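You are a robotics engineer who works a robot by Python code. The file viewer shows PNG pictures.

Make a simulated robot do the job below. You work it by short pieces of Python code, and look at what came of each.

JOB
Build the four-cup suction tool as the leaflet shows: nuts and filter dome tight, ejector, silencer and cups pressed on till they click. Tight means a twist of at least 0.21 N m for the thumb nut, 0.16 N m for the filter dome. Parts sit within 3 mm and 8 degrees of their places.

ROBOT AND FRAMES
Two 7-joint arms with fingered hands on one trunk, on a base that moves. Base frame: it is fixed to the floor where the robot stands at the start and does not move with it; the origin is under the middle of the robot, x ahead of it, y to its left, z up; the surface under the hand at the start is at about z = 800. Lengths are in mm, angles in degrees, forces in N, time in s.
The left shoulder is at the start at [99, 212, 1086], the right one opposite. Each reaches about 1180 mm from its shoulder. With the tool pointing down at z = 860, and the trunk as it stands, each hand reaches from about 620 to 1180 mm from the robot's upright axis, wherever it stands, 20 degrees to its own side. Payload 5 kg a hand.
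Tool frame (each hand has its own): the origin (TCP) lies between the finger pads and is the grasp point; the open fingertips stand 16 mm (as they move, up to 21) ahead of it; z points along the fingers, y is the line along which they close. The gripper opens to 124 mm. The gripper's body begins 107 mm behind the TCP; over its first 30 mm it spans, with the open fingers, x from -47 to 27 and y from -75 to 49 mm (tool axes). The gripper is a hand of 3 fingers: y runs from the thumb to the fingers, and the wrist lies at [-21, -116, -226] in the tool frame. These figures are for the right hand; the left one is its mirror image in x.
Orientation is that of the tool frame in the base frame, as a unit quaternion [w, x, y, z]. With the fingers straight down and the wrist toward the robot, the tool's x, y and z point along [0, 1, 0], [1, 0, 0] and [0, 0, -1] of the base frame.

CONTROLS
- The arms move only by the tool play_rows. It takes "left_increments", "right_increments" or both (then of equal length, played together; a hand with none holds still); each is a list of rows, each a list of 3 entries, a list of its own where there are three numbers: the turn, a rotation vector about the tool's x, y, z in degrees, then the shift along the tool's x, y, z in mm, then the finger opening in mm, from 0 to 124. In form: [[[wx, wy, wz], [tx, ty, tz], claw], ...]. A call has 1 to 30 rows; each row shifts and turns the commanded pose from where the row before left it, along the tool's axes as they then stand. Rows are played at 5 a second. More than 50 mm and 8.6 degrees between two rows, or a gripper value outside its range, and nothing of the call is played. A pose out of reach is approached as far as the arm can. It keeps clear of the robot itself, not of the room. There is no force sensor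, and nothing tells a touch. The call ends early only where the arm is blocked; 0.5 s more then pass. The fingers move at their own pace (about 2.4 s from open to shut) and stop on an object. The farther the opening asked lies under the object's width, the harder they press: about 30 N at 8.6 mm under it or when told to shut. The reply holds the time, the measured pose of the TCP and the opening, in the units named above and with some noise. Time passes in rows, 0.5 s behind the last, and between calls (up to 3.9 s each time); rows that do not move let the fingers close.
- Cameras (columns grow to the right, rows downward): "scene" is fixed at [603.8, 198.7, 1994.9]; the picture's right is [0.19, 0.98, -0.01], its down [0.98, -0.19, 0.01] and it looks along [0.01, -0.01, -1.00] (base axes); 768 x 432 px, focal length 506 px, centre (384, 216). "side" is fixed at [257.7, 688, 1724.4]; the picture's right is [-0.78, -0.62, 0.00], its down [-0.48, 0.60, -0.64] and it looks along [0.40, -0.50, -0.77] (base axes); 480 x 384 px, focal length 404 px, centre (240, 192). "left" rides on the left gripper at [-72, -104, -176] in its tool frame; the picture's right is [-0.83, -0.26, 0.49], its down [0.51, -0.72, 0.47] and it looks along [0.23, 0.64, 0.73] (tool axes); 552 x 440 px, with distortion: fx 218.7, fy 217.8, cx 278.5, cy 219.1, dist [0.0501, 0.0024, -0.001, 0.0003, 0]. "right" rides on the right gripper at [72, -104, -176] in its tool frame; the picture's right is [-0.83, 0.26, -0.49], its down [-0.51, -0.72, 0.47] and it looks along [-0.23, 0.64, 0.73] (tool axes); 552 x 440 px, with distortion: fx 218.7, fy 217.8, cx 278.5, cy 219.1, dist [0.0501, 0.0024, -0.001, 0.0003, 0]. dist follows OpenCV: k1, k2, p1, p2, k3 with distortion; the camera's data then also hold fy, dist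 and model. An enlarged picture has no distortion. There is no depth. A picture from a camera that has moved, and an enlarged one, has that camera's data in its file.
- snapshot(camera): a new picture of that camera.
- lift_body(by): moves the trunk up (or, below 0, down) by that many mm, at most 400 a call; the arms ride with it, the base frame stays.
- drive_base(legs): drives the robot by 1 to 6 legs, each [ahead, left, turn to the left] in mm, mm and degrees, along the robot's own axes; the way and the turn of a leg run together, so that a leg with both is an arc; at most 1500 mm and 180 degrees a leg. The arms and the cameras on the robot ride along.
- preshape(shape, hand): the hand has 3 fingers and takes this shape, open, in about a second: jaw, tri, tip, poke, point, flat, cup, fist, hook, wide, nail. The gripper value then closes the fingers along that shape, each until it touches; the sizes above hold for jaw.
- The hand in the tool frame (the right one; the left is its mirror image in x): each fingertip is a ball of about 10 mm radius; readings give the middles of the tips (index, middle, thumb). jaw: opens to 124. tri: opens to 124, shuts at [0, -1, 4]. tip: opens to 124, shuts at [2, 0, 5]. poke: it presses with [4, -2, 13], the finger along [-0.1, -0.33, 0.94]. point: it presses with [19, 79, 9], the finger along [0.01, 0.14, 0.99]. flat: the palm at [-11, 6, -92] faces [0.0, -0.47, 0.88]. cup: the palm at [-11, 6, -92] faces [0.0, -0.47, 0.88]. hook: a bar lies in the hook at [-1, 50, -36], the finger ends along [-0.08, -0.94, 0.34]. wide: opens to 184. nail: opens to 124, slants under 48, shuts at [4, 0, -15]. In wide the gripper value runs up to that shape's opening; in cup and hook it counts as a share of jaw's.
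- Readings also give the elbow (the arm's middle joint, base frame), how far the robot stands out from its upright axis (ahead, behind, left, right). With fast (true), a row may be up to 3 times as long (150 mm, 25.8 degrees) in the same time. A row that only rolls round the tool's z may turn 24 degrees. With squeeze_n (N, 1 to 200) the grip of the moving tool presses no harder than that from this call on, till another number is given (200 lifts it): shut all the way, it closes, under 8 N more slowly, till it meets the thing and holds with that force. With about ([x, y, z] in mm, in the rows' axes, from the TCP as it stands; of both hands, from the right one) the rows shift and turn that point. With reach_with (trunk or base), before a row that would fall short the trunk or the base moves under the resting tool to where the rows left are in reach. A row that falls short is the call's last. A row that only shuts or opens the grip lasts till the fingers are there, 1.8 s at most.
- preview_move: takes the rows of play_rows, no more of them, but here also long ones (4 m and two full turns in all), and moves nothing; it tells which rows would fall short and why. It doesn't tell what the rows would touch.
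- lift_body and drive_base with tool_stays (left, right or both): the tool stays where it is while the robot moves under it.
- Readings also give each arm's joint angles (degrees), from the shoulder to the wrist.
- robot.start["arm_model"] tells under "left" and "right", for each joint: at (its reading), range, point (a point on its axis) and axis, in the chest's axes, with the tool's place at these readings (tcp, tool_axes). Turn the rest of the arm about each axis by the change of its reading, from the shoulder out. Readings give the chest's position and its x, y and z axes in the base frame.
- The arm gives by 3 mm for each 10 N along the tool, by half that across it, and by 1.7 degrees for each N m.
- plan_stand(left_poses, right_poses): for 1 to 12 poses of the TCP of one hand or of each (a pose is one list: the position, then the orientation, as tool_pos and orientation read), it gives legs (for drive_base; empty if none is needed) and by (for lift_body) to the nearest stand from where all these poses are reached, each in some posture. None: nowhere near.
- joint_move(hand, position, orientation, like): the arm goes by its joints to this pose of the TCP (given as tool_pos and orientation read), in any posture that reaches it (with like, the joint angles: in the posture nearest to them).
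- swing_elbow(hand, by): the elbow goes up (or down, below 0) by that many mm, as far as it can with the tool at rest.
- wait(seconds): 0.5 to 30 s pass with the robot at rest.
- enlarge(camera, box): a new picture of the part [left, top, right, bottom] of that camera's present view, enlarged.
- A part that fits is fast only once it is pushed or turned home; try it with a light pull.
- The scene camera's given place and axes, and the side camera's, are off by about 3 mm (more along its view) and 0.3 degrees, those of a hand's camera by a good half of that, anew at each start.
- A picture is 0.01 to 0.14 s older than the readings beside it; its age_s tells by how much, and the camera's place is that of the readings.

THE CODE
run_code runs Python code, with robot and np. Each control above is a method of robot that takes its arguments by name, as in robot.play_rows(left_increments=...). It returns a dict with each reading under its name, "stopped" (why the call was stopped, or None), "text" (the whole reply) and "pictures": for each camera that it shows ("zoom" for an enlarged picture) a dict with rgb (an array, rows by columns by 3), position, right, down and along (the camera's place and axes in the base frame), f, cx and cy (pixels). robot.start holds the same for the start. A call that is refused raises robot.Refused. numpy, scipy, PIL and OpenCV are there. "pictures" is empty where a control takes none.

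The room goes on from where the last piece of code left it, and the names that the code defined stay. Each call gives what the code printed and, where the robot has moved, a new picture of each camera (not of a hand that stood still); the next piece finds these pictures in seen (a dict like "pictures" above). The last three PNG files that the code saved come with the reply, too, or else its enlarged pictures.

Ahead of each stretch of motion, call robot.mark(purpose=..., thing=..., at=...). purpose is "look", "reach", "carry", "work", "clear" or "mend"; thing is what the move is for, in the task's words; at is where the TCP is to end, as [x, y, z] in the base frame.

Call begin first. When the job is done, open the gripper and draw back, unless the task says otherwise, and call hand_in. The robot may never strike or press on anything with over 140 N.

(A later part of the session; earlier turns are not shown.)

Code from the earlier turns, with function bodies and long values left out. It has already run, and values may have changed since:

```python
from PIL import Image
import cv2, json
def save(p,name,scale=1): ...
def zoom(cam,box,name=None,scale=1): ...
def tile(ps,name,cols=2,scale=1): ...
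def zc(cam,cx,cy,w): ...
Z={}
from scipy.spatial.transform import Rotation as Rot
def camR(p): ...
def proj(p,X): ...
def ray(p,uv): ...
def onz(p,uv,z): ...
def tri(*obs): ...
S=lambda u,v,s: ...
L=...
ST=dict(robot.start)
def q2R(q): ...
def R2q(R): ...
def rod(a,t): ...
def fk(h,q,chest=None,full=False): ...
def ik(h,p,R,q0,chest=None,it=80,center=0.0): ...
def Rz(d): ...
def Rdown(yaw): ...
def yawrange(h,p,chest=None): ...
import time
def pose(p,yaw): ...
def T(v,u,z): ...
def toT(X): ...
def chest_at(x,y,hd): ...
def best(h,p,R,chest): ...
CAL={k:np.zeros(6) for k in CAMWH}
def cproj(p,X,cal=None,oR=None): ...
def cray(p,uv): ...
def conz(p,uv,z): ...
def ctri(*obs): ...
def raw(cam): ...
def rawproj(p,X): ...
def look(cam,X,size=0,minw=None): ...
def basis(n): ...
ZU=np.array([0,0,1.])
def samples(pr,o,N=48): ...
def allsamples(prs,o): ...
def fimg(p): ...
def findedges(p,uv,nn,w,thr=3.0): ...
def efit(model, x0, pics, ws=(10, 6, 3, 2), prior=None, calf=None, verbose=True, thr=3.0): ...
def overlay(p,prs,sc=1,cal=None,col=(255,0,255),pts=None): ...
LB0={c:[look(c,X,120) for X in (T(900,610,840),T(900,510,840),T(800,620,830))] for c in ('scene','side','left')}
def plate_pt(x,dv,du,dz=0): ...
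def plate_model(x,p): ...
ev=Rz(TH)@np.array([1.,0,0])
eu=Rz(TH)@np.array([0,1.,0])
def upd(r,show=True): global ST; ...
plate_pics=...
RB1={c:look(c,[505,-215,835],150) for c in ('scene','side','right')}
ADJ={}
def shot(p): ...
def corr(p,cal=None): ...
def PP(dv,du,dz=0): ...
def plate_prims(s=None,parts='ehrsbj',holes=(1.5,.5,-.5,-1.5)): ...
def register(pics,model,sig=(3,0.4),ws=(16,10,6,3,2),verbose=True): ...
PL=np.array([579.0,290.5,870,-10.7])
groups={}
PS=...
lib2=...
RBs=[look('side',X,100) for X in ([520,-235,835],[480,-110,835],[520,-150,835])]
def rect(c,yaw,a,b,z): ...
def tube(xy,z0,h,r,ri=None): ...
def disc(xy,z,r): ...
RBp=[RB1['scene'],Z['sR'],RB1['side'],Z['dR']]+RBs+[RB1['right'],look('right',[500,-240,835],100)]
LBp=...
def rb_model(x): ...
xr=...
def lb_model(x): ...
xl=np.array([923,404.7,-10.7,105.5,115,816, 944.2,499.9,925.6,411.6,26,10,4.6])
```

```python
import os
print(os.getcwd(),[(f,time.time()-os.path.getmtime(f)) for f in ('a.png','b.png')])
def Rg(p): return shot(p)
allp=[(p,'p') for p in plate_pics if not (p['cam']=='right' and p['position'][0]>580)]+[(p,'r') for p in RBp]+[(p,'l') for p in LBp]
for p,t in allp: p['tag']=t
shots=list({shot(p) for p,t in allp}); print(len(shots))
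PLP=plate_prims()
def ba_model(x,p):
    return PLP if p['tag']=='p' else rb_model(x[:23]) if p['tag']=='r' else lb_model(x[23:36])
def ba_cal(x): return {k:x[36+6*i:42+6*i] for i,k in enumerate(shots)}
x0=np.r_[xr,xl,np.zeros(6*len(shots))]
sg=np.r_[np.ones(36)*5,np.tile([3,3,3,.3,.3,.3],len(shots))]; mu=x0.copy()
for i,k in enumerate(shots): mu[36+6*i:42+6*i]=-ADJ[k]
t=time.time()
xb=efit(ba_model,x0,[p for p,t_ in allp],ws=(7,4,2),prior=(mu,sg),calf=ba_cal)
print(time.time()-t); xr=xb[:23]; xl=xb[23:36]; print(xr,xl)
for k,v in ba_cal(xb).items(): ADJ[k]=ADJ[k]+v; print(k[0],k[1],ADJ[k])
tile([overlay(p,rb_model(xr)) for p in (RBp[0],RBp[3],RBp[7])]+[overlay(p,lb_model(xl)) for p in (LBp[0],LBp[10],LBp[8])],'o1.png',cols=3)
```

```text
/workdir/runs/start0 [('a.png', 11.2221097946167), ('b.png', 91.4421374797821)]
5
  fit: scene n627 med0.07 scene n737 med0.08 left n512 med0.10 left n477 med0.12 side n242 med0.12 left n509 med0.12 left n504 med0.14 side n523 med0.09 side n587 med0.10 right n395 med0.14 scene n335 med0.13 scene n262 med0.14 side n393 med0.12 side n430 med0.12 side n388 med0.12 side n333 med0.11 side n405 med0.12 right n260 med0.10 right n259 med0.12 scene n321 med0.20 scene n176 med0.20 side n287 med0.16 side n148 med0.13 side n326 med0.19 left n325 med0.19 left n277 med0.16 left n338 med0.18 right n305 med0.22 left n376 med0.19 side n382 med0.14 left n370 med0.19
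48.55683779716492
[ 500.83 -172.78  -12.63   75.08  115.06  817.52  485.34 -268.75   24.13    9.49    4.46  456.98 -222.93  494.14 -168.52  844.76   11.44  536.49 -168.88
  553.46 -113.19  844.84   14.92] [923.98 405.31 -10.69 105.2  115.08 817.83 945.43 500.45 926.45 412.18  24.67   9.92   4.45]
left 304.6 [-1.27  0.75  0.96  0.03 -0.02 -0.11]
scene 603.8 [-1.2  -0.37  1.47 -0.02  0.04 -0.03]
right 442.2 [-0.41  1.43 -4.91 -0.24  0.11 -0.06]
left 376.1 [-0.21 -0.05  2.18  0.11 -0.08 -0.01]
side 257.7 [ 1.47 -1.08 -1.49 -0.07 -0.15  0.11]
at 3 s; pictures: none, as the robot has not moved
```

View /workdir/runs/start0/o1.png

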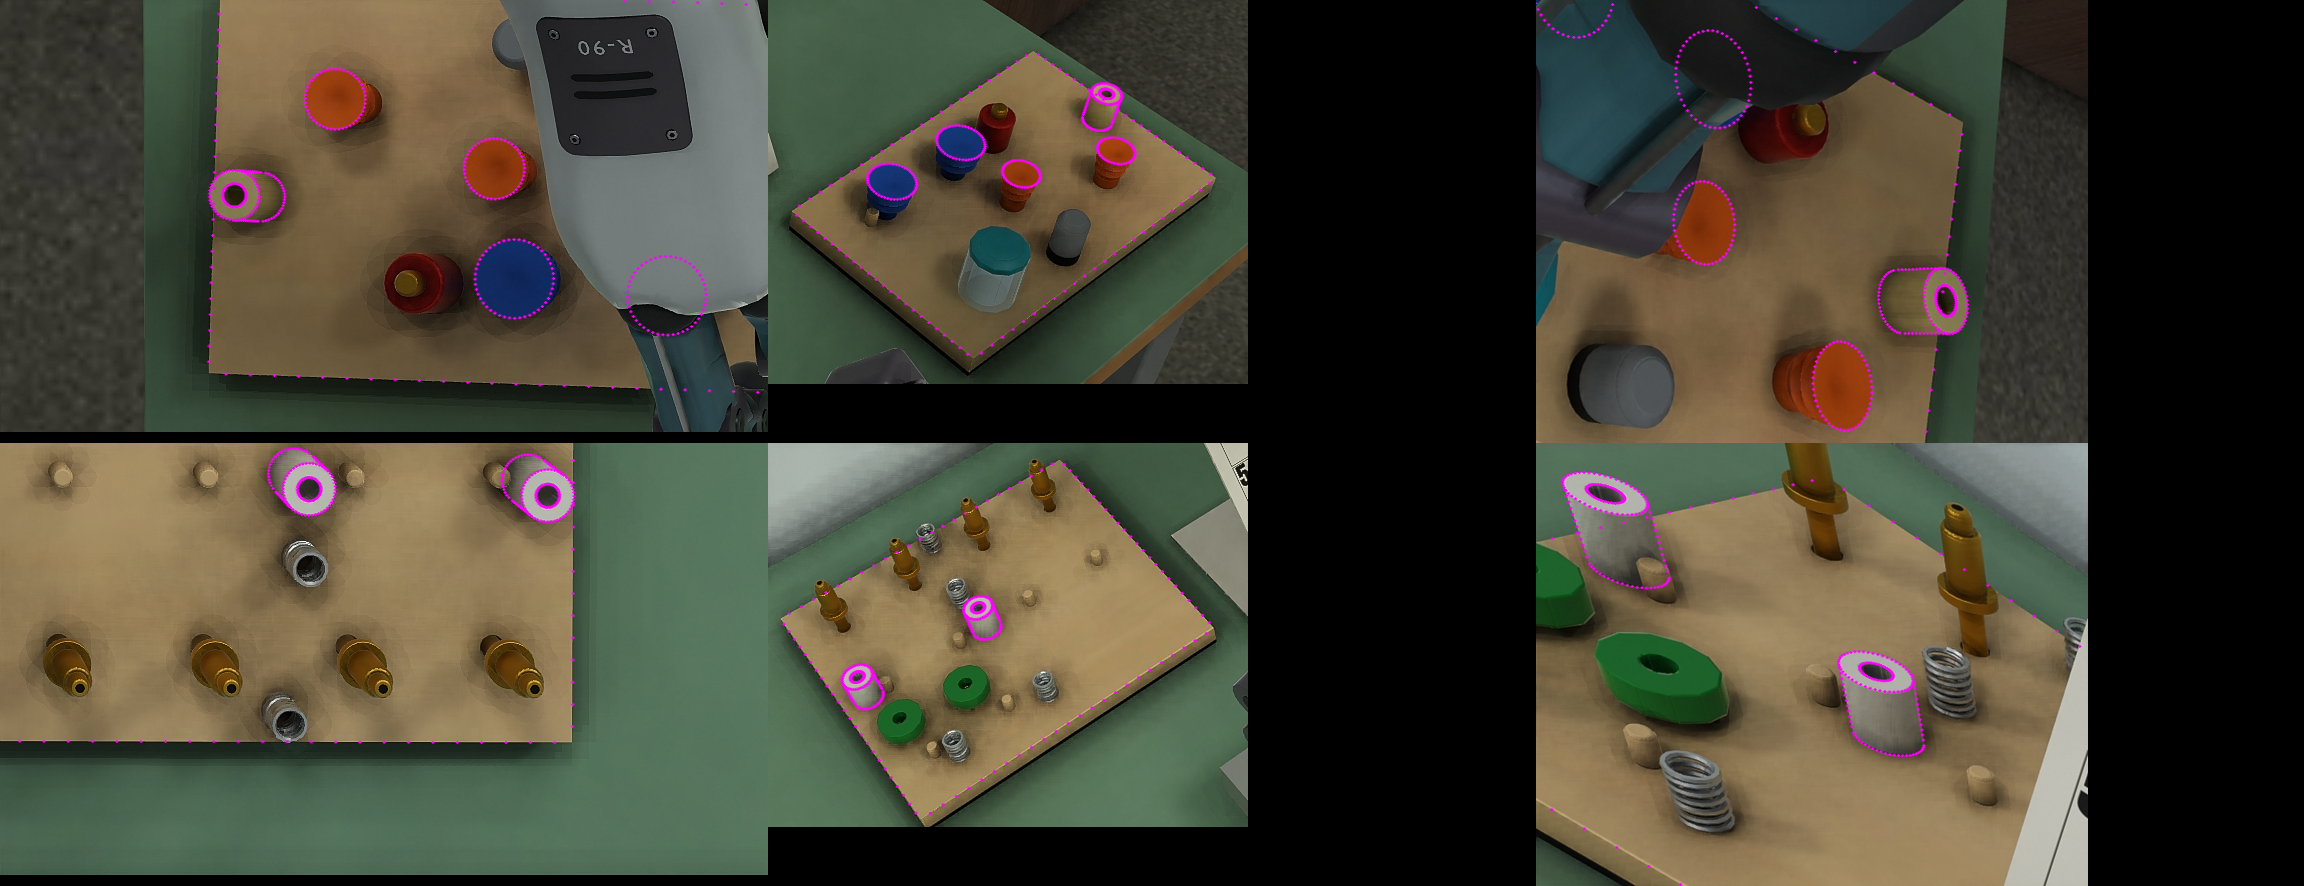

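```python
ZB=817.7
def tile(ps,name,cols=2,scale=1):
    ims=[Image.fromarray(np.asarray(p['rgb'] if isinstance(p,dict) else p).astype(np.uint8)) for p in ps]
    w=max(i.width for i in ims);h=max(i.height for i in ims); rows=(len(ims)+cols-1)//cols
    out=Image.new('RGB',(w*cols,h*rows))
    for k,i in enumerate(ims): out.paste(i,((k%cols)*w,(k//cols)*h))
    scale=min(scale,1900/max(out.size))
    if scale!=1: out=out.resize((int(out.width*scale),int(out.height*scale)),Image.LANCZOS)
    out.save(name)
def crop(p,prs,X,size,out=300,pts=None):
    oR=corr(p); uv=cproj(p,X); d=(np.asarray(X)-oR[0])@oR[1][2]; w=size*p['f']/d; s=out/w
    M=np.array([[s,0,-(uv[0]-w/2)*s+0.5*s-0.5],[0,s,-(uv[1]-w/2)*s+0.5*s-0.5]])
    im=cv2.warpAffine(np.asarray(p['rgb']).astype(np.uint8),M,(out,out),flags=cv2.INTER_CUBIC)
    if prs:
        Xs,_=allsamples(prs,oR[0])
        for u,v in (cproj(p,Xs)-(uv-w/2))*s-0.5:
            if abs(u)<3000 and abs(v)<3000: cv2.circle(im,(int(u*16),int(v*16)),12,(255,0,255),-1,cv2.LINE_AA,4)
    if pts is not None:
        for u,v in (cproj(p,np.array(pts))-(uv-w/2))*s-0.5:
            if abs(u)<3000 and abs(v)<3000: cv2.drawMarker(im,(int(round(u)),int(round(v))),(0,255,255),cv2.MARKER_CROSS,9,1)
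    return im
def sees(p,X,m=15):
    uv=cproj(p,X); H,W=p['rgb'].shape[:2]; return m<uv[0]<W-m and m<uv[1]<H-m
# part models: b = middle of the foot, n = axis
def m_ej(b,n,s): return [('c',b,n,s[0],'front'),('s',b+n*1,b+n*(s[1]-1),s[0]),('c',b+n*s[1],n,s[0],(100,135)),('c',b+n*s[1],n,s[0],(225,260)),('s',b+n*(s[1]+1),b+n*(s[3]-2),s[2]),('c',b+n*s[3],n,s[4],'back'),('c',b+n*(s[1]+.5),n,s[2],'front')]
def m_sil(b,n,s): return [('c',b,n,s[0],'front'),('s',b+n*1,b+n*s[1],s[0]),('c',b+n*s[2],n,s[0],'front'),('c',b+n*s[3],n,s[4],(140,220))]
def m_dome(b,n,s): return [('c',b,n,s[0],'front'),('s',b+n*1,b+n*s[1],s[0]),('c',b+n*s[1],n,s[0],'front'),('c',b+n*s[2],n,s[3],'back')]
def m_spr(b,n,s): return [('c',b+n*.5,n,s[0],'front'),('s',b+n*1,b+n*s[1],s[0]),('c',b+n*(s[1]-.5),n,s[0],'back')]
def m_stem(b,n,s): return [('s',b+n*1,b+n*(s[1]-9),s[0]),('c',b+n*s[1],n,s[2],'front'),('c',b+n*s[3],n,s[2],(60,125)),('c',b+n*s[3],n,s[2],(235,300)),('s',b+n*(s[3]+8),b+n*(s[5]-1),s[4]),('s',b+n*(s[5]+4),b+n*(s[7]-1),s[6]),('c',b+n*s[7],n,s[8],'all')]
def m_nut(b,n,s): return [('c',b+n*s[1],n,s[0],'front'),('c',b+n*s[2],n,s[0],'back'),('c',b+n*s[2],n,s[3],'all')]
def m_tube(b,n,s): return [('c',b+n*s[1],n,s[0],'all'),('c',b,n,s[0],'front'),('s',b,b+n*s[1],s[0]),('c',b+n*s[1],n,s[2],'all')]
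def m_peg(b,n,s): return [('c',b,n,s[0],'front'),('s',b,b+n*s[1],s[0]),('c',b+n*s[1],n,s[2],'back')]
SH={'ej':[11.5,23,5.2,31,4],'sil':[10.5,29,7,37,7],'dome':[17.8,38,42,17.8],'spr':[7,20],'stem':[4,19,9,22,6,44,4,52,1.6],'nut':[15.2,3,14.5,4.4],'peg':[4,12,3]}
MD={'ej':m_ej,'sil':m_sil,'dome':m_dome,'spr':m_spr,'stem':m_stem,'nut':m_nut,'filter':m_tube,'spc':m_tube,'peg':m_peg}
SH['filter']=[9.5,24.1,4.46]; SH['spc']=[9.95,24.8,4.45]
POS={'filter':xr[6:8],'or1':xr[11:13],'or2':xr[13:15],'bl1':xr[17:19],'bl2':xr[19:21],'spc1':xl[6:8],'spc2':xl[8:10]}
POS['ej']=conz(RB1['scene'],S(488,340,1.2),848)[:2]; POS['sil']=conz(Z['sR'],(330,95),854)[:2]; POS['dome']=conz(Z['sR'],(455,118),859)[:2]
for k,(a,b,c) in L.items():
    if k[0]!='b' and not k.startswith('spc'): POS[k]=ctri((Z['sL'],a),(Z['dL'],S(*b,1.5)),(Z['lL'],S(*c,1.3)))[0][:2]
for i,uv in enumerate([(400,106),(497,107),(208,221),(304,221),(400,221),(494,222)]): POS['peg%d'%(i+1)]=conz(Z['sL'],uv,829)[:2]
def fitparts(kind,names,pics,show=None):
    s0=np.array(SH[kind],float); ns=len(s0); x0=np.r_[s0,np.concatenate([POS[n] for n in names])]
    vis={id(p):[i for i,n in enumerate(names) if sees(p,np.r_[POS[n],ZB+12])] for p in pics}
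    def mod(x,p): return sum([MD[kind](np.r_[x[ns+2*i:ns+2*i+2],ZB],ZU,x[:ns]) for i in vis[id(p)]],[])
    x=efit(mod,x0,pics,ws=(6,4,2),prior=(x0,np.ones(len(x0))*3),verbose=False); SH[kind]=x[:ns]
    for i,n in enumerate(names): POS[n]=x[ns+2*i:ns+2*i+2]
    print(kind,SH[kind],{n:POS[n].round(1).tolist() for n in names})
    return [crop(p,mod(x,p),np.r_[POS[names[0]],ZB+(26 if kind=='stem' else 16)],64 if kind in('stem','dome') else 50) for p in (show or pics) if 0 in vis[id(p)]][:3]
ims=[]
ims+=fitparts('ej',['ej'],[RB1['scene'],Z['dR'],RB1['right']])
ims+=fitparts('sil',['sil'],[Z['sR'],RBs[1],RB1['right'],Z['dR']])
ims+=fitparts('dome',['dome'],[Z['sR'],RBs[1],Z['dR']])
LQ=LB0['scene']+LB0['side']+LB0['left']+LBp[8:10]
ims+=fitparts('spr',['spr2','spr1','spr3','spr4'],LQ,[LBp[8],LB0['side'][2],LB0['left'][2]])
ims+=fitparts('stem',['stem2','stem1','stem3','stem4'],LQ,[LBp[8],LB0['side'][0],LB0['left'][0]])
ims+=fitparts('nut',['nut2','nut1'],LQ,[LBp[8],LB0['side'][2],LB0['left'][2]])
fitparts('peg',['peg%d'%i for i in range(1,7)],LQ)
tile(ims,'a.png',cols=6)
for k,v in POS.items(): print(k,toT(np.r_[v,0])[:2])
```

```text
ej [11.15 23.29  4.9  29.94  4.94] {'ej': [530.8, -208.2]}
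sil [ 9.95 29.    8.08 32.45  8.51] {'sil': [449.5, -149.9]}
dome [17.4  35.52 39.19 17.51] {'dome': [471.9, -95.1]}
spr [ 6.64 18.77] {'spr2': [849.4, 422.0], 'spr1': [860.8, 490.2], 'spr3': [957.9, 407.8], 'spr4': [1015.1, 389.1]}
stem [ 3.86 20.26  8.89 23.86  5.89 44.    3.81 53.4   1.58] {'stem2': [996.2, 420.1], 'stem1': [1006.5, 475.2], 'stem3': [985.8, 365.1], 'stem4': [975.4, 310.1]}
nut [14.51  2.3  15.18  4.44] {'nut2': [891.1, 456.0], 'nut1': [904.1, 501.1]}
peg [ 3.68 10.93  3.23] {'peg1': [862.5, 445.5], 'peg2': [872.8, 500.4], 'peg3': [908.3, 322.8], 'peg4': [918.7, 377.8], 'peg5': [929.1, 432.9], 'peg6': [939.5, 487.8]}
filter [ 526.8  -173.96]
or1 [ 490.43 -134.21]
or2 [516.84 -73.85]
bl1 [558.52 -66.33]
bl2 [564.86  -8.46]
spc1 [836.07 667.28]
spc2 [833.82 577.03]
ej [ 560.25 -106.01]
sil [469.49 -63.82]
dome [481.38  -5.78]
stem1 [900.82 653.77]
stem2 [900.84 597.77]
stem3 [900.9  541.75]
stem4 [900.89 485.76]
nut1 [795.36 660.23]
nut2 [790.99 613.51]
spr1 [754.84 641.53]
spr2 [756.27 572.37]
spr3 [865.56 578.55]
spr4 [925.25 570.84]
peg1 [764.76 597.87]
peg2 [764.75 653.81]
peg3 [832.52 485.86]
peg4 [832.54 541.83]
peg5 [832.57 597.87]
peg6 [832.62 653.73]
at 3 s; pictures: a.png
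```

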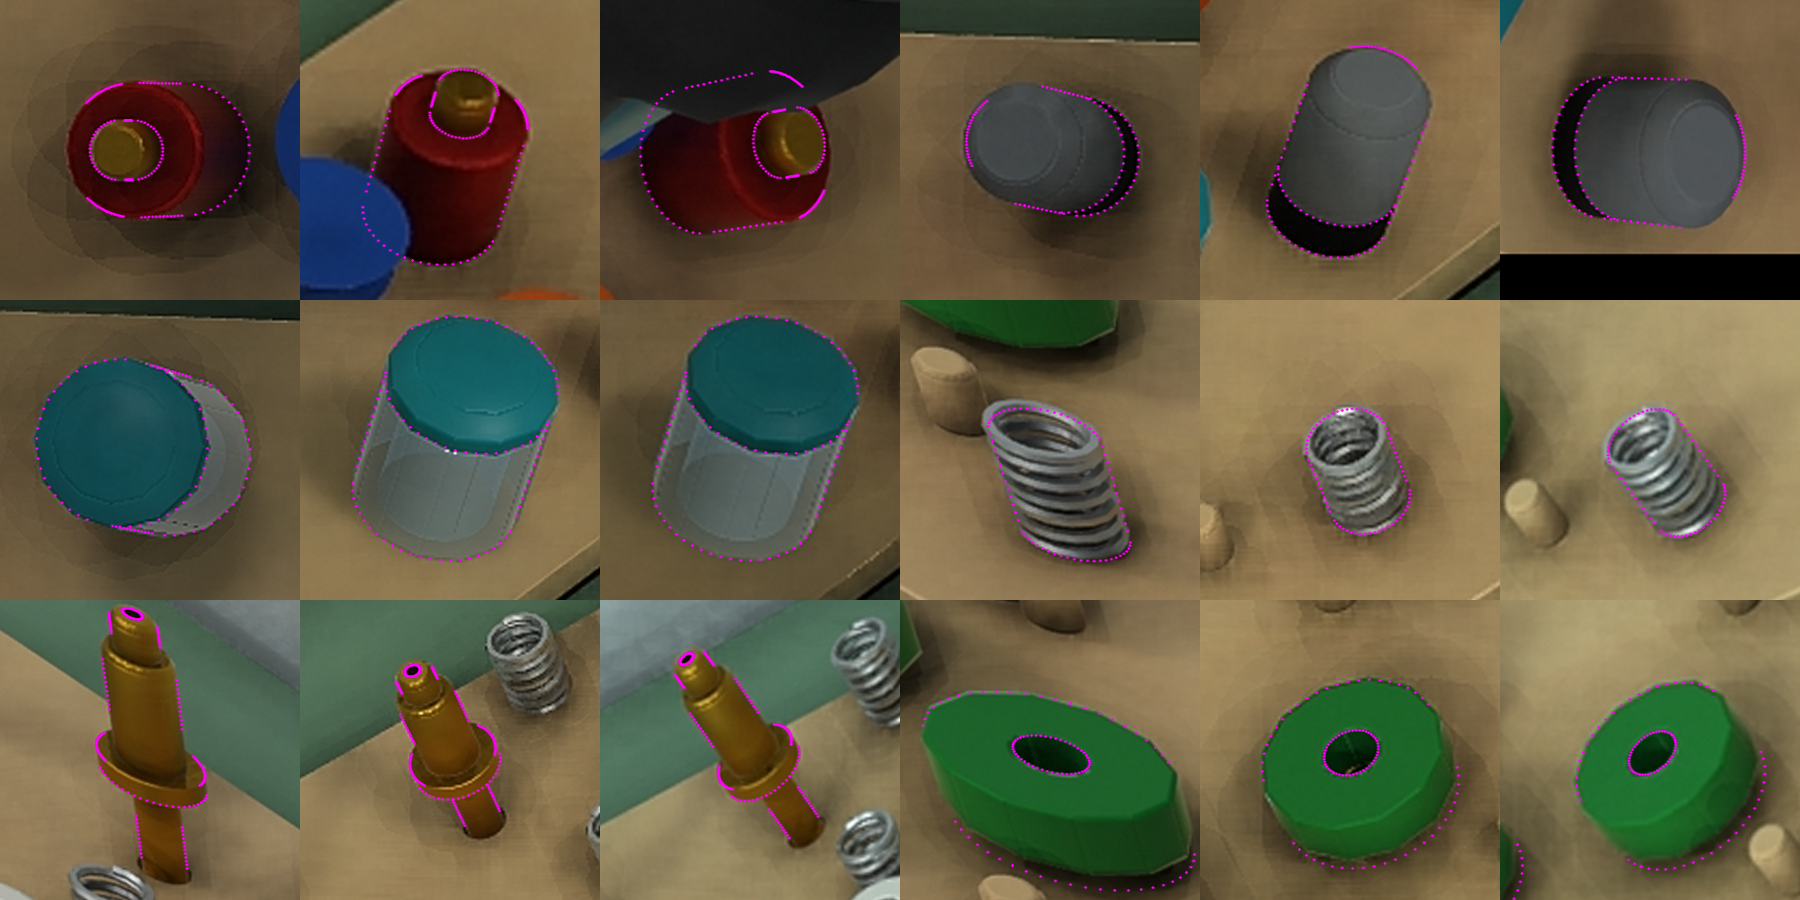

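```python
lib3=r'''
from scipy.spatial.transform import Slerp
def meas(h): return np.array(ST[h+'_tool_pos'],float),q2R(ST[h+'_orientation'])
def yawof(R): return np.degrees(np.arctan2(R[1,1],R[0,1]))
def plan(h,wps,step=40,dstep=7.5,blend=25,end=None,acc=None):
    # wps: list of (p,R or None,grip or None[,step]); returns list of (p,R,g)
    P=[CMD[h][0]];Rs=[CMD[h][1]];G=[CMD[h][2]];V=[]
    for w in wps:
        P.append(np.array(w[0],float)); Rs.append(Rs[-1] if w[1] is None else w[1]); G.append(G[-1] if w[2] is None else w[2]); V.append(w[3] if len(w)>3 else step)
    n=len(wps); P=np.array(P); sl=Slerp(np.arange(n+1),Rot.from_matrix(np.array(Rs)))
    Ls=np.linalg.norm(np.diff(P,axis=0),axis=1); u=np.linspace(0,n,200*n+1)
    X=np.stack([np.interp(u,np.arange(n+1),P[:,i]) for i in range(3)],1)
    for k in range(1,n):
        b=min(blend,0.45*Ls[k-1],0.45*Ls[k])
        if b<0.5: continue
        a0=k-b/Ls[k-1];a1=k+b/Ls[k]; A=P[k]+(P[k-1]-P[k])*b/Ls[k-1];B=P[k]+(P[k+1]-P[k])*b/Ls[k]
        m=(u>a0)&(u<a1); t=np.interp(u[m],[a0,k,a1],[0,.5,1])[:,None]; X[m]=(1-t)**2*A+2*t*(1-t)*P[k]+t*t*B
    RR=sl(u); ds=np.linalg.norm(np.diff(X,axis=0),axis=1); da=np.degrees((RR[:-1].inv()*RR[1:]).magnitude())
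    d=np.maximum(ds,da*step/dstep)+1e-6; vm=np.array(V,float)[np.minimum((u[:-1]+1e-9).astype(int),n-1)]
    a=acc or 22.; v=np.r_[vm,vm[-1]]; v[0]=min(v[0],6); v[-1]=min(v[-1],end or 4)
    for i in range(len(d)): v[i+1]=min(v[i+1],np.sqrt(v[i]**2+2*a*d[i]))
    for i in range(len(d)-1,-1,-1): v[i]=min(v[i],np.sqrt(v[i+1]**2+2*a*d[i]))
    tt=np.r_[0,np.cumsum(d/((v[:-1]+v[1:])/2))]; N=max(1,int(np.ceil(tt[-1]-0.05))); us=np.interp(np.linspace(0,tt[-1],N+1)[1:],tt,u); us[-1]=n
    return [(np.array([np.interp(s,u,X[:,i]) for i in range(3)]),sl(s).as_matrix(),float(G[min(n,int(np.ceil(s-1e-9)))])) for s in us]
def torows(h,ps):
    p,R,_=CMD[h]; rows=[]
    for q,Q,g in ps:
        rows.append([np.degrees(Rot.from_matrix(R.T@Q).as_rotvec()).round(4).tolist(),(R.T@(q-p)).round(3).tolist(),round(float(g),2)]); p,R=q,Q
    return rows
def status(h):
    p,R=meas(h); c=CMD[h]
    print('%s t%.1f pos'%(h,ST['time']),p,'yaw %.1f'%yawof(R),'err',p-c[0],np.degrees(Rot.from_matrix(R@c[1].T).as_rotvec()),'w',ST[h+'_width'],'tips',ST[h+'_fingertips'],'q',np.round(ST[h+'_joint angles']).astype(int).tolist())
def play(left=None,right=None,quiet=False,**kw):
    d={h:list(ps) for h,ps in (('left',left),('right',right)) if ps}; N=max(len(v) for v in d.values())
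    for h in d: d[h]+=[d[h][-1]]*(N-len(d[h]))
    for i in range(0,N,30):
        a={h+'_increments':torows(h,d[h][i:i+30]) for h in d}
        r=upd(robot.play_rows(**a,**kw))
        for h in d: CMD[h]=d[h][i:i+30][-1]
        if r.get('stopped'):
            print(r['text']); raise RuntimeError('stopped')
    if not quiet:
        for h in d: status(h)
    return r
def go(h,wps,sq=None,quiet=False,**kw):
    return play(**{h:plan(h,wps,**kw)},quiet=quiet,**({'squeeze_n':sq} if sq else {}))
def grip(h,g,sq=None,n=1,quiet=False):
    return play(**{h:[(CMD[h][0],CMD[h][1],g)]*n},quiet=quiet,**({'squeeze_n':sq} if sq else {}))
def preview(h,ps): print(robot.preview_move(**{h+'_increments':torows(h,ps[:30])})['text'])
def mark(purpose,thing,at): robot.mark(purpose=purpose,thing=thing,at=[round(float(a),1) for a in at])
'''
open('lib3.py','w').write(lib3); exec(lib3)
CMD={'left':(np.array([420.8,533.9,1105.1]),Rdown(-10.75),124),'right':(np.array([531.6,-5.6,1071.4]),Rdown(-10.8),124)}
tgt=np.r_[POS['ej'],885]
ps=plan('right',[(tgt+[0,0,50],Rdown(-10.7),50),(tgt,None,50)]); print(len(ps)); preview('right',ps)
mark('reach','ejector',np.r_[POS['ej'],839])
r=upd(robot.preshape(shape='tri',hand='right')); status('right')
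go('right',[(tgt+[0,0,50],Rdown(-10.7),50),(tgt,None,50)])
```

```text
9
every row is in reach
right fingertips at the last pose, as now bent (base frame): [[601.0, -212.0, 882.0], [597.0, -237.0, 881.0], [459.0, -194.0, 884.0]]
right t3.7 pos [ 531.3   -5.4 1071.7] yaw -10.9 err [-0.3  0.2  0.3] [ 0.    0.   -0.07] w 122.2 tips [[12.4, 70.8, 3.8], [-13.4, 72.0, 5.0], [0.0, -71.5, 1.4]] q [117, 32, -50, 118, 59, -115, 65]
right t5.8 pos [ 531.6 -207.9  886.8] yaw -10.9 err [0.77 0.28 1.8 ] [ 0.    0.   -0.17] w 48.6 tips [[12.1, 33.9, 4.8], [-12.9, 34.0, 5.5], [-0.6, -34.8, 3.9]] q [103, 62, -58, 120, 56, -83, 53]
at 6 s; pictures: scene, right, side
```

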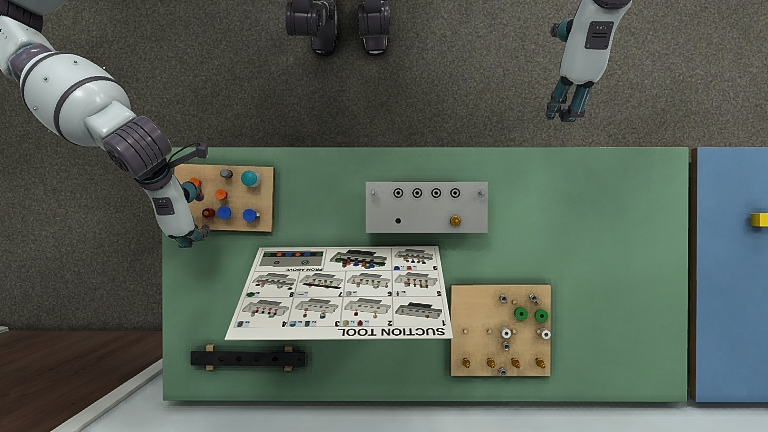

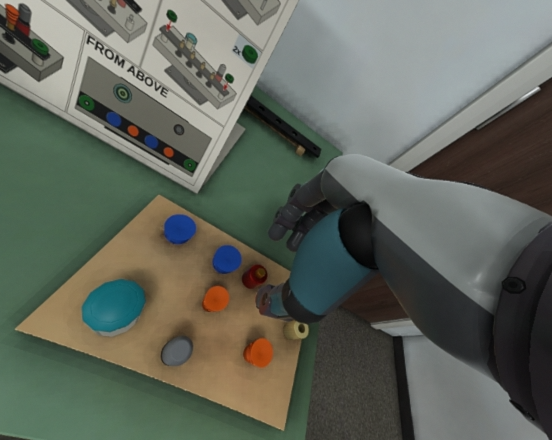

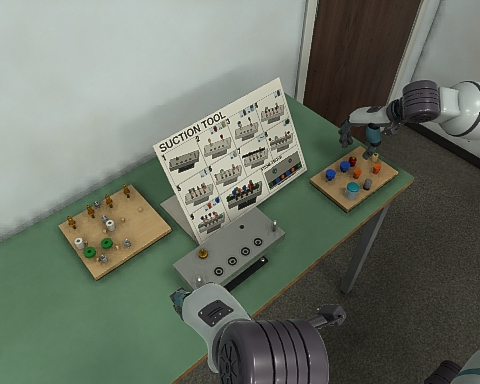

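```python
def tipsW(h,pose=None):
    p,R=pose or meas(h); return np.array(ST[h+'_fingertips'])@R.T+p
def balls(p,T,r=10):
    o,_=corr(p); return [('c',t,(t-o)+1e-3*np.array([0.,1,0])*0+np.cross(t-o,ZU)*1e-4,r,'all') for t in T]
def part(n,kind=None): 
    kind=kind or n.rstrip('1234'); return MD[kind](np.r_[POS[n],ZB],ZU,SH[kind])
def rb_prims(names):
    prs=rect(xr[0:2],xr[2],xr[3],xr[4],ZB)
    for n in names:
        prs+=disc(POS[n],844.8,11.44 if n[0]=='o' else 14.92) if n[:2] in('or','bl') else part(n)
    return prs
ONR=['ej','sil','dome','filter','or1','or2','bl1','bl2']
g=[look('right',[520,-200,835],110),look('right',[500,-130,835],190)]
a0=overlay(g[0],rb_prims(ONR))
print(raw('right')['position'],register(g,rb_prims(ONR),ws=(20,12,6,3,2)))
zs=look('side',[531,-208,880],100); zh=look('right',meas('right')[0],110)
T_=tipsW('right')
tile([a0,overlay(g[1],rb_prims(ONR)),overlay(zs,balls(zs,T_),pts=T_),overlay(zh,balls(zh,T_),pts=T_)],'a.png',scale=1.4)
```

```text
fit: right n265 med0.29 right n547 med0.19
[ 441.5 -118.8 1062. ] [-0.47  1.15 -4.39 -0.21  0.14 -0.14]
at 6 s; pictures: a.png
```

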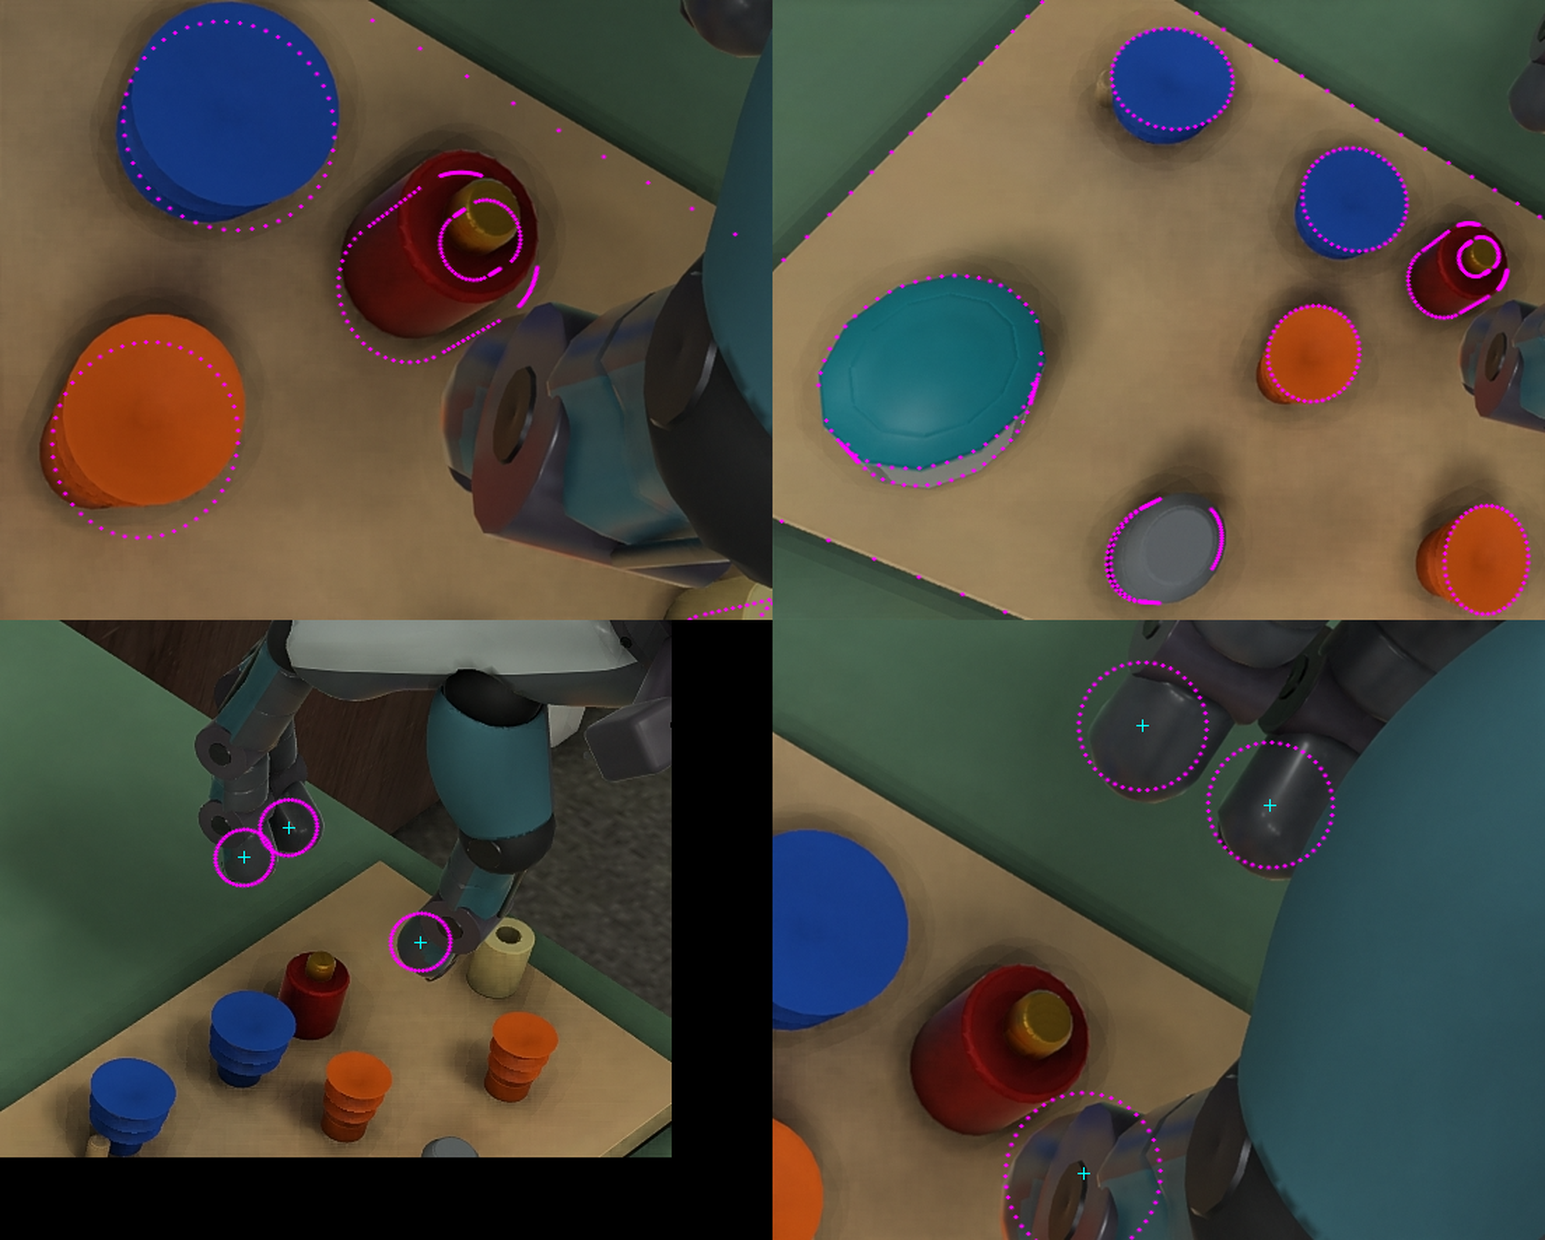

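```python
k=shot(g[0]); CAL['right']=np.array([-0.45,1.3,-4.6,-0.22,0.13,-0.1]); CAL['left']=np.array([-0.7,0.35,1.5,0.07,-0.05,-0.06])
for k in ADJ:
    if k[0] in('left','right'): ADJ[k]=ADJ[k]-CAL[k[0]]
Dw=np.array([-1.0,-0.3,0])
gp=np.r_[POS['ej'],ZB+21.3]-Dw-2*ev+0.4*eu
go('right',[(gp+[0,0,30],None,40),(gp,None,40)],step=20)
g=[look('right',np.r_[POS['ej'],835],110),look('right',[500,-130,835],190)]
print(register(g,rb_prims(ONR),ws=(8,4,2)),raw('right')['position'])
zs=look('side',[531,-208,840],100); T_=tipsW('right')+Dw
tile([overlay(g[0],rb_prims(ONR),pts=T_),overlay(zs,balls(zs,T_),pts=T_)],'a.png',scale=1.4)
```

```text
right t6.9 pos [ 529.1 -206.2  839. ] yaw -10.9 err [-0.83  0.92  0.  ] [ 0.    0.   -0.17] w 41.0 tips [[12.4, 28.4, 5.0], [-12.9, 29.9, 4.6], [0.3, -30.1, 2.8]] q [99, 62, -60, 121, 52, -79, 55]
  fit: right n257 med0.39 right n518 med0.28
[ 0.25  0.1   0.72 -0.02 -0.01 -0.03] [ 440.  -114.8 1014.6]
at 7 s; pictures: scene, right, side, a.png
```

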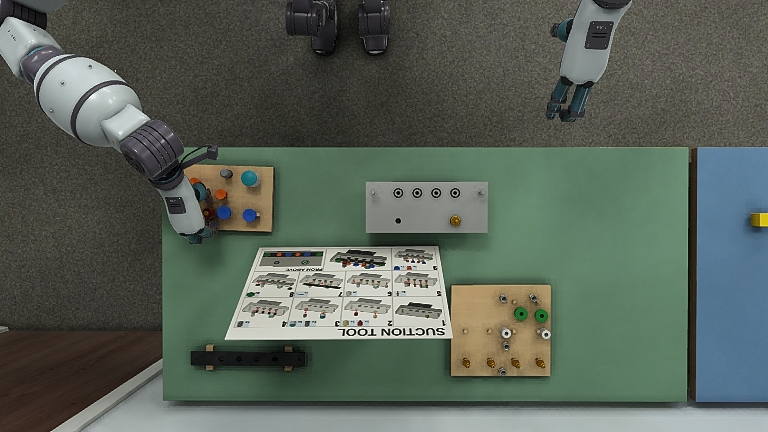

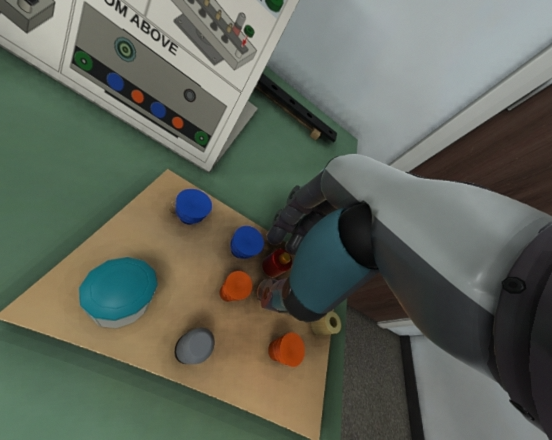

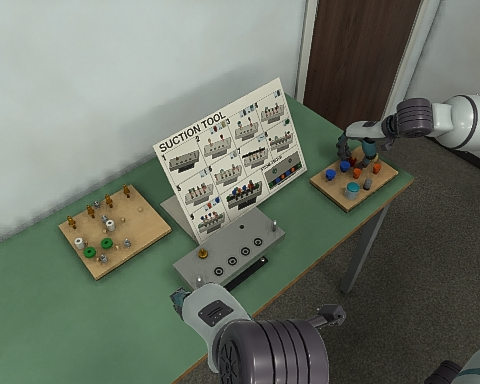

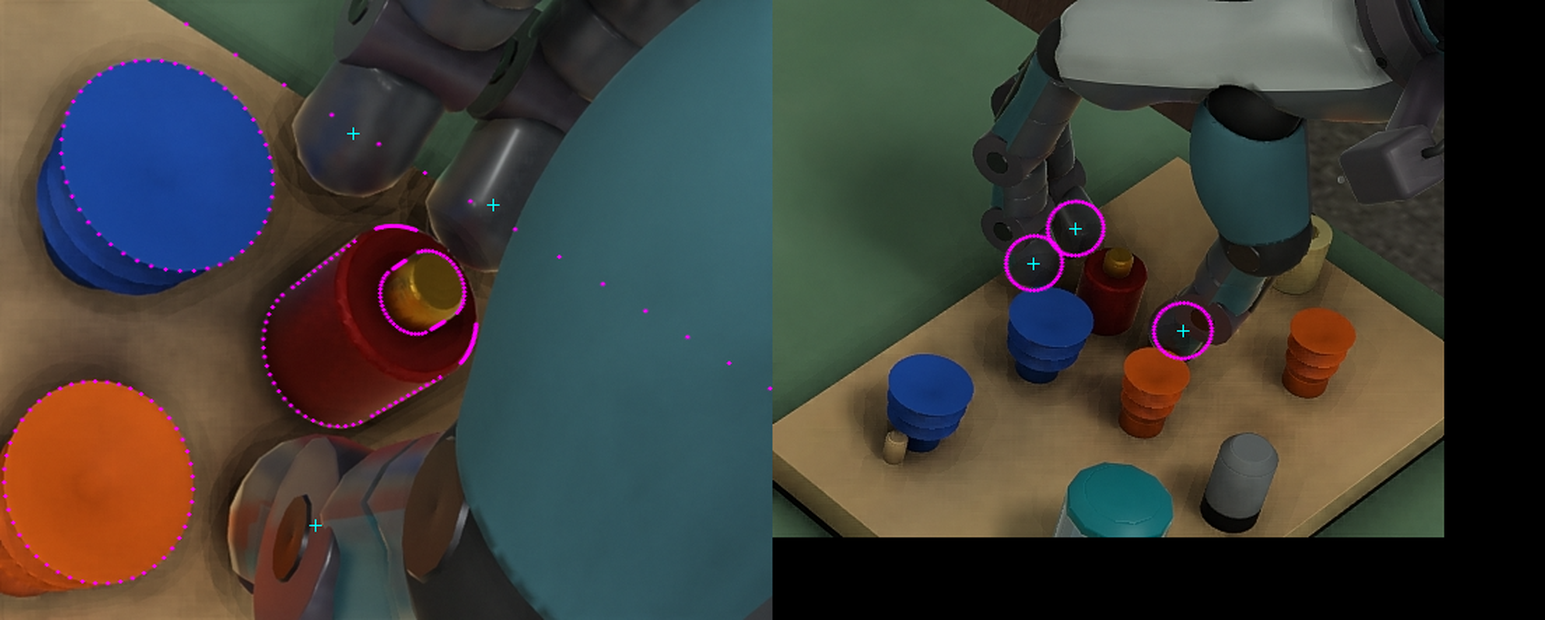

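```python
grip('right',0,sq=25,n=1)
g=[look('right',np.r_[POS['ej'],835],60),look('right',[500,-130,835],190)]
print(register(g,rb_prims([n for n in ONR if n!='ej']),ws=(8,4,2)),raw('right')['position'])
zs=look('side',[531,-208,840],100); T_=tipsW('right')+Dw
tile([overlay(g[0],rb_prims(ONR),pts=T_),overlay(zs,part('ej'),pts=T_)],'a.png',scale=1.4)
```

```text
right t9.0 pos [ 529.  -206.5  839. ] yaw -10.9 err [-0.93  0.62  0.  ] [ 0.    0.   -0.17] w 16.5 tips [[11.9, 16.2, 5.2], [-12.5, 15.9, 4.8], [-0.2, -16.7, 3.2]] q [99, 62, -60, 121, 52, -79, 55]
  fit: right n76 med0.24 right n376 med0.22
[ 0.38  0.24  0.62 -0.01 -0.   -0.03] [ 439.8 -115.1 1014.5]
at 9 s; pictures: scene, right, side, a.png
```

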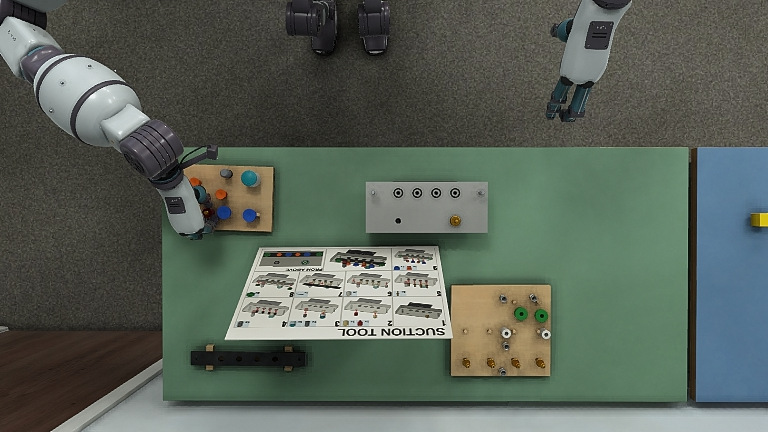

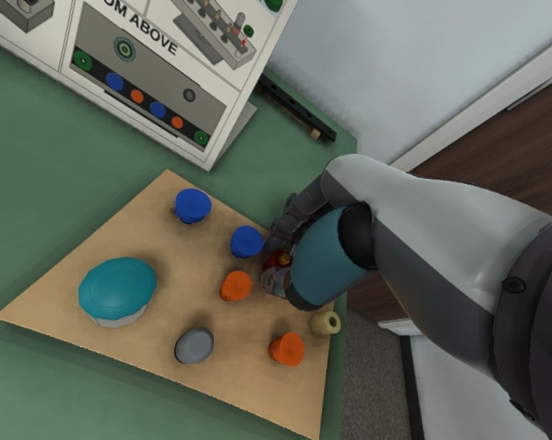

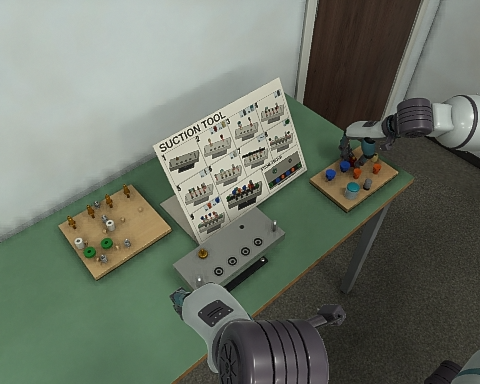

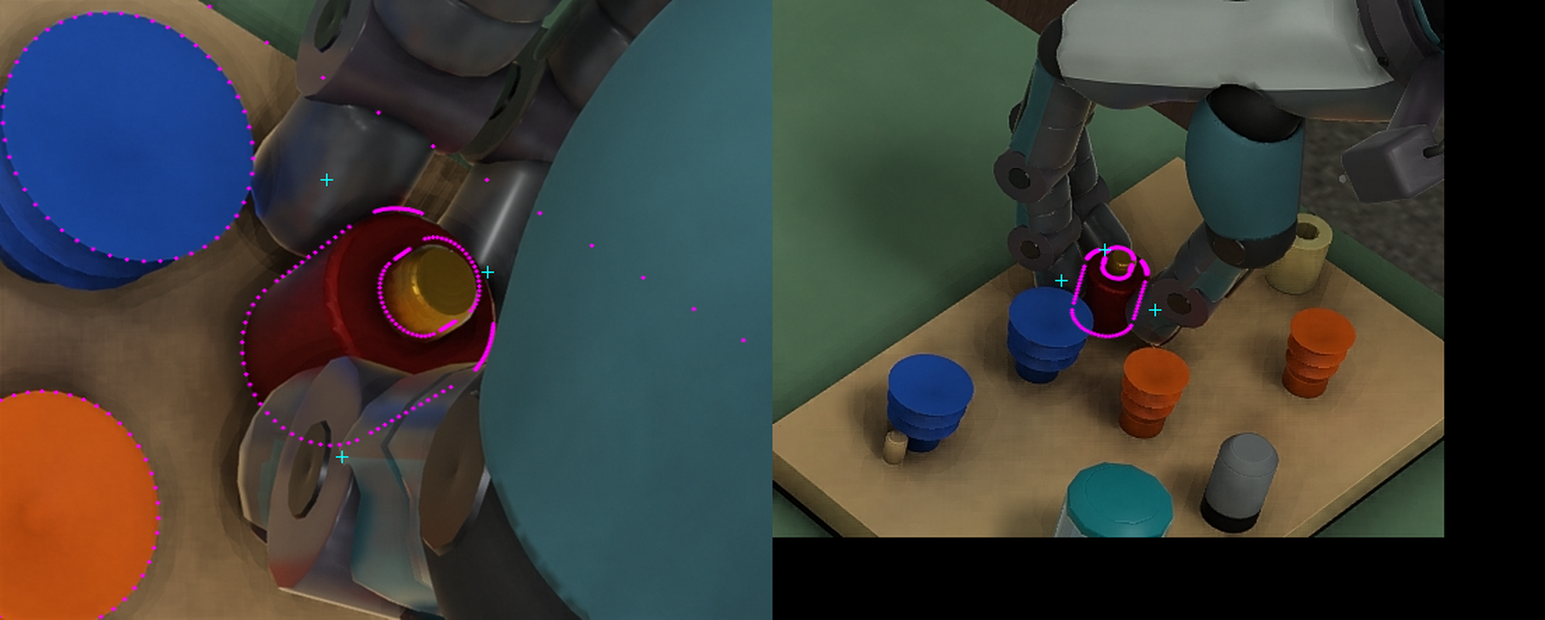

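```python
HOLE_E=PP(62,-63); print(HOLE_E)
def tcp_for(X,R,off): return np.asarray(X)-R@np.asarray(off,float)-Dw
off_e=np.array([-0.3,2.0,21.3])
R_=Rdown(25); tp=tcp_for(HOLE_E+[0,0,25],R_,off_e)
mark('carry','ejector',tp-[0,0,25])
c=CMD['right'][0]
go('right',[(c+[0,0,20],None,None,12),(c+[0,0,120],None,None),(np.r_[tp[:2],965],R_,None),(tp,None,None,20)],blend=50)
def regplate(cam,parts='ehrsbj',X=None,size=200,holes=(1.5,.5,-.5,-1.5),ws=(10,6,3,2)):
    g=[look(cam,PP(25,u) if X is None else X,size) for u in ((-65,65) if X is None else (0,))]
    a=register(g,plate_prims(parts=parts,holes=holes),ws=ws,sig=(1.5,0.2)); o,R=corr(g[0]); print(' ',cam,'adj',a,'world shift',a[:3]@R); return g
gp_=regplate('right')
b=meas('right')[0]+Dw+R_@off_e
zh=look('right',b,60); zs=look('side',b); zl=look('left',b)
tile([overlay(gp_[0],plate_prims()),overlay(zh,m_ej(b,ZU,SH['ej'])),crop(zs,m_ej(b,ZU,SH['ej']),b,80,440),crop(zl,m_ej(b,ZU,SH['ej']),b,80,440)],'a.png',scale=1.3)
```

```text
[628.22 217.08 870.  ]
right t13.1 pos [624.7 216.1 917.2] yaw 25.2 err [-2.59 -0.71  0.9 ] [0.   0.   0.16] w 14.9 tips [[13.6, 15.0, 3.6], [-12.5, 15.9, 4.8], [1.2, -17.0, 3.4]] q [113, 17, -68, 102, 56, -83, 42]
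  fit: right n486 med0.09 right n494 med0.12
  right adj [-0.39 -0.76  1.05  0.02  0.02  0.04] world shift [ 0.82  0.89 -0.61]
at 13 s; pictures: scene, right, side, a.png
```

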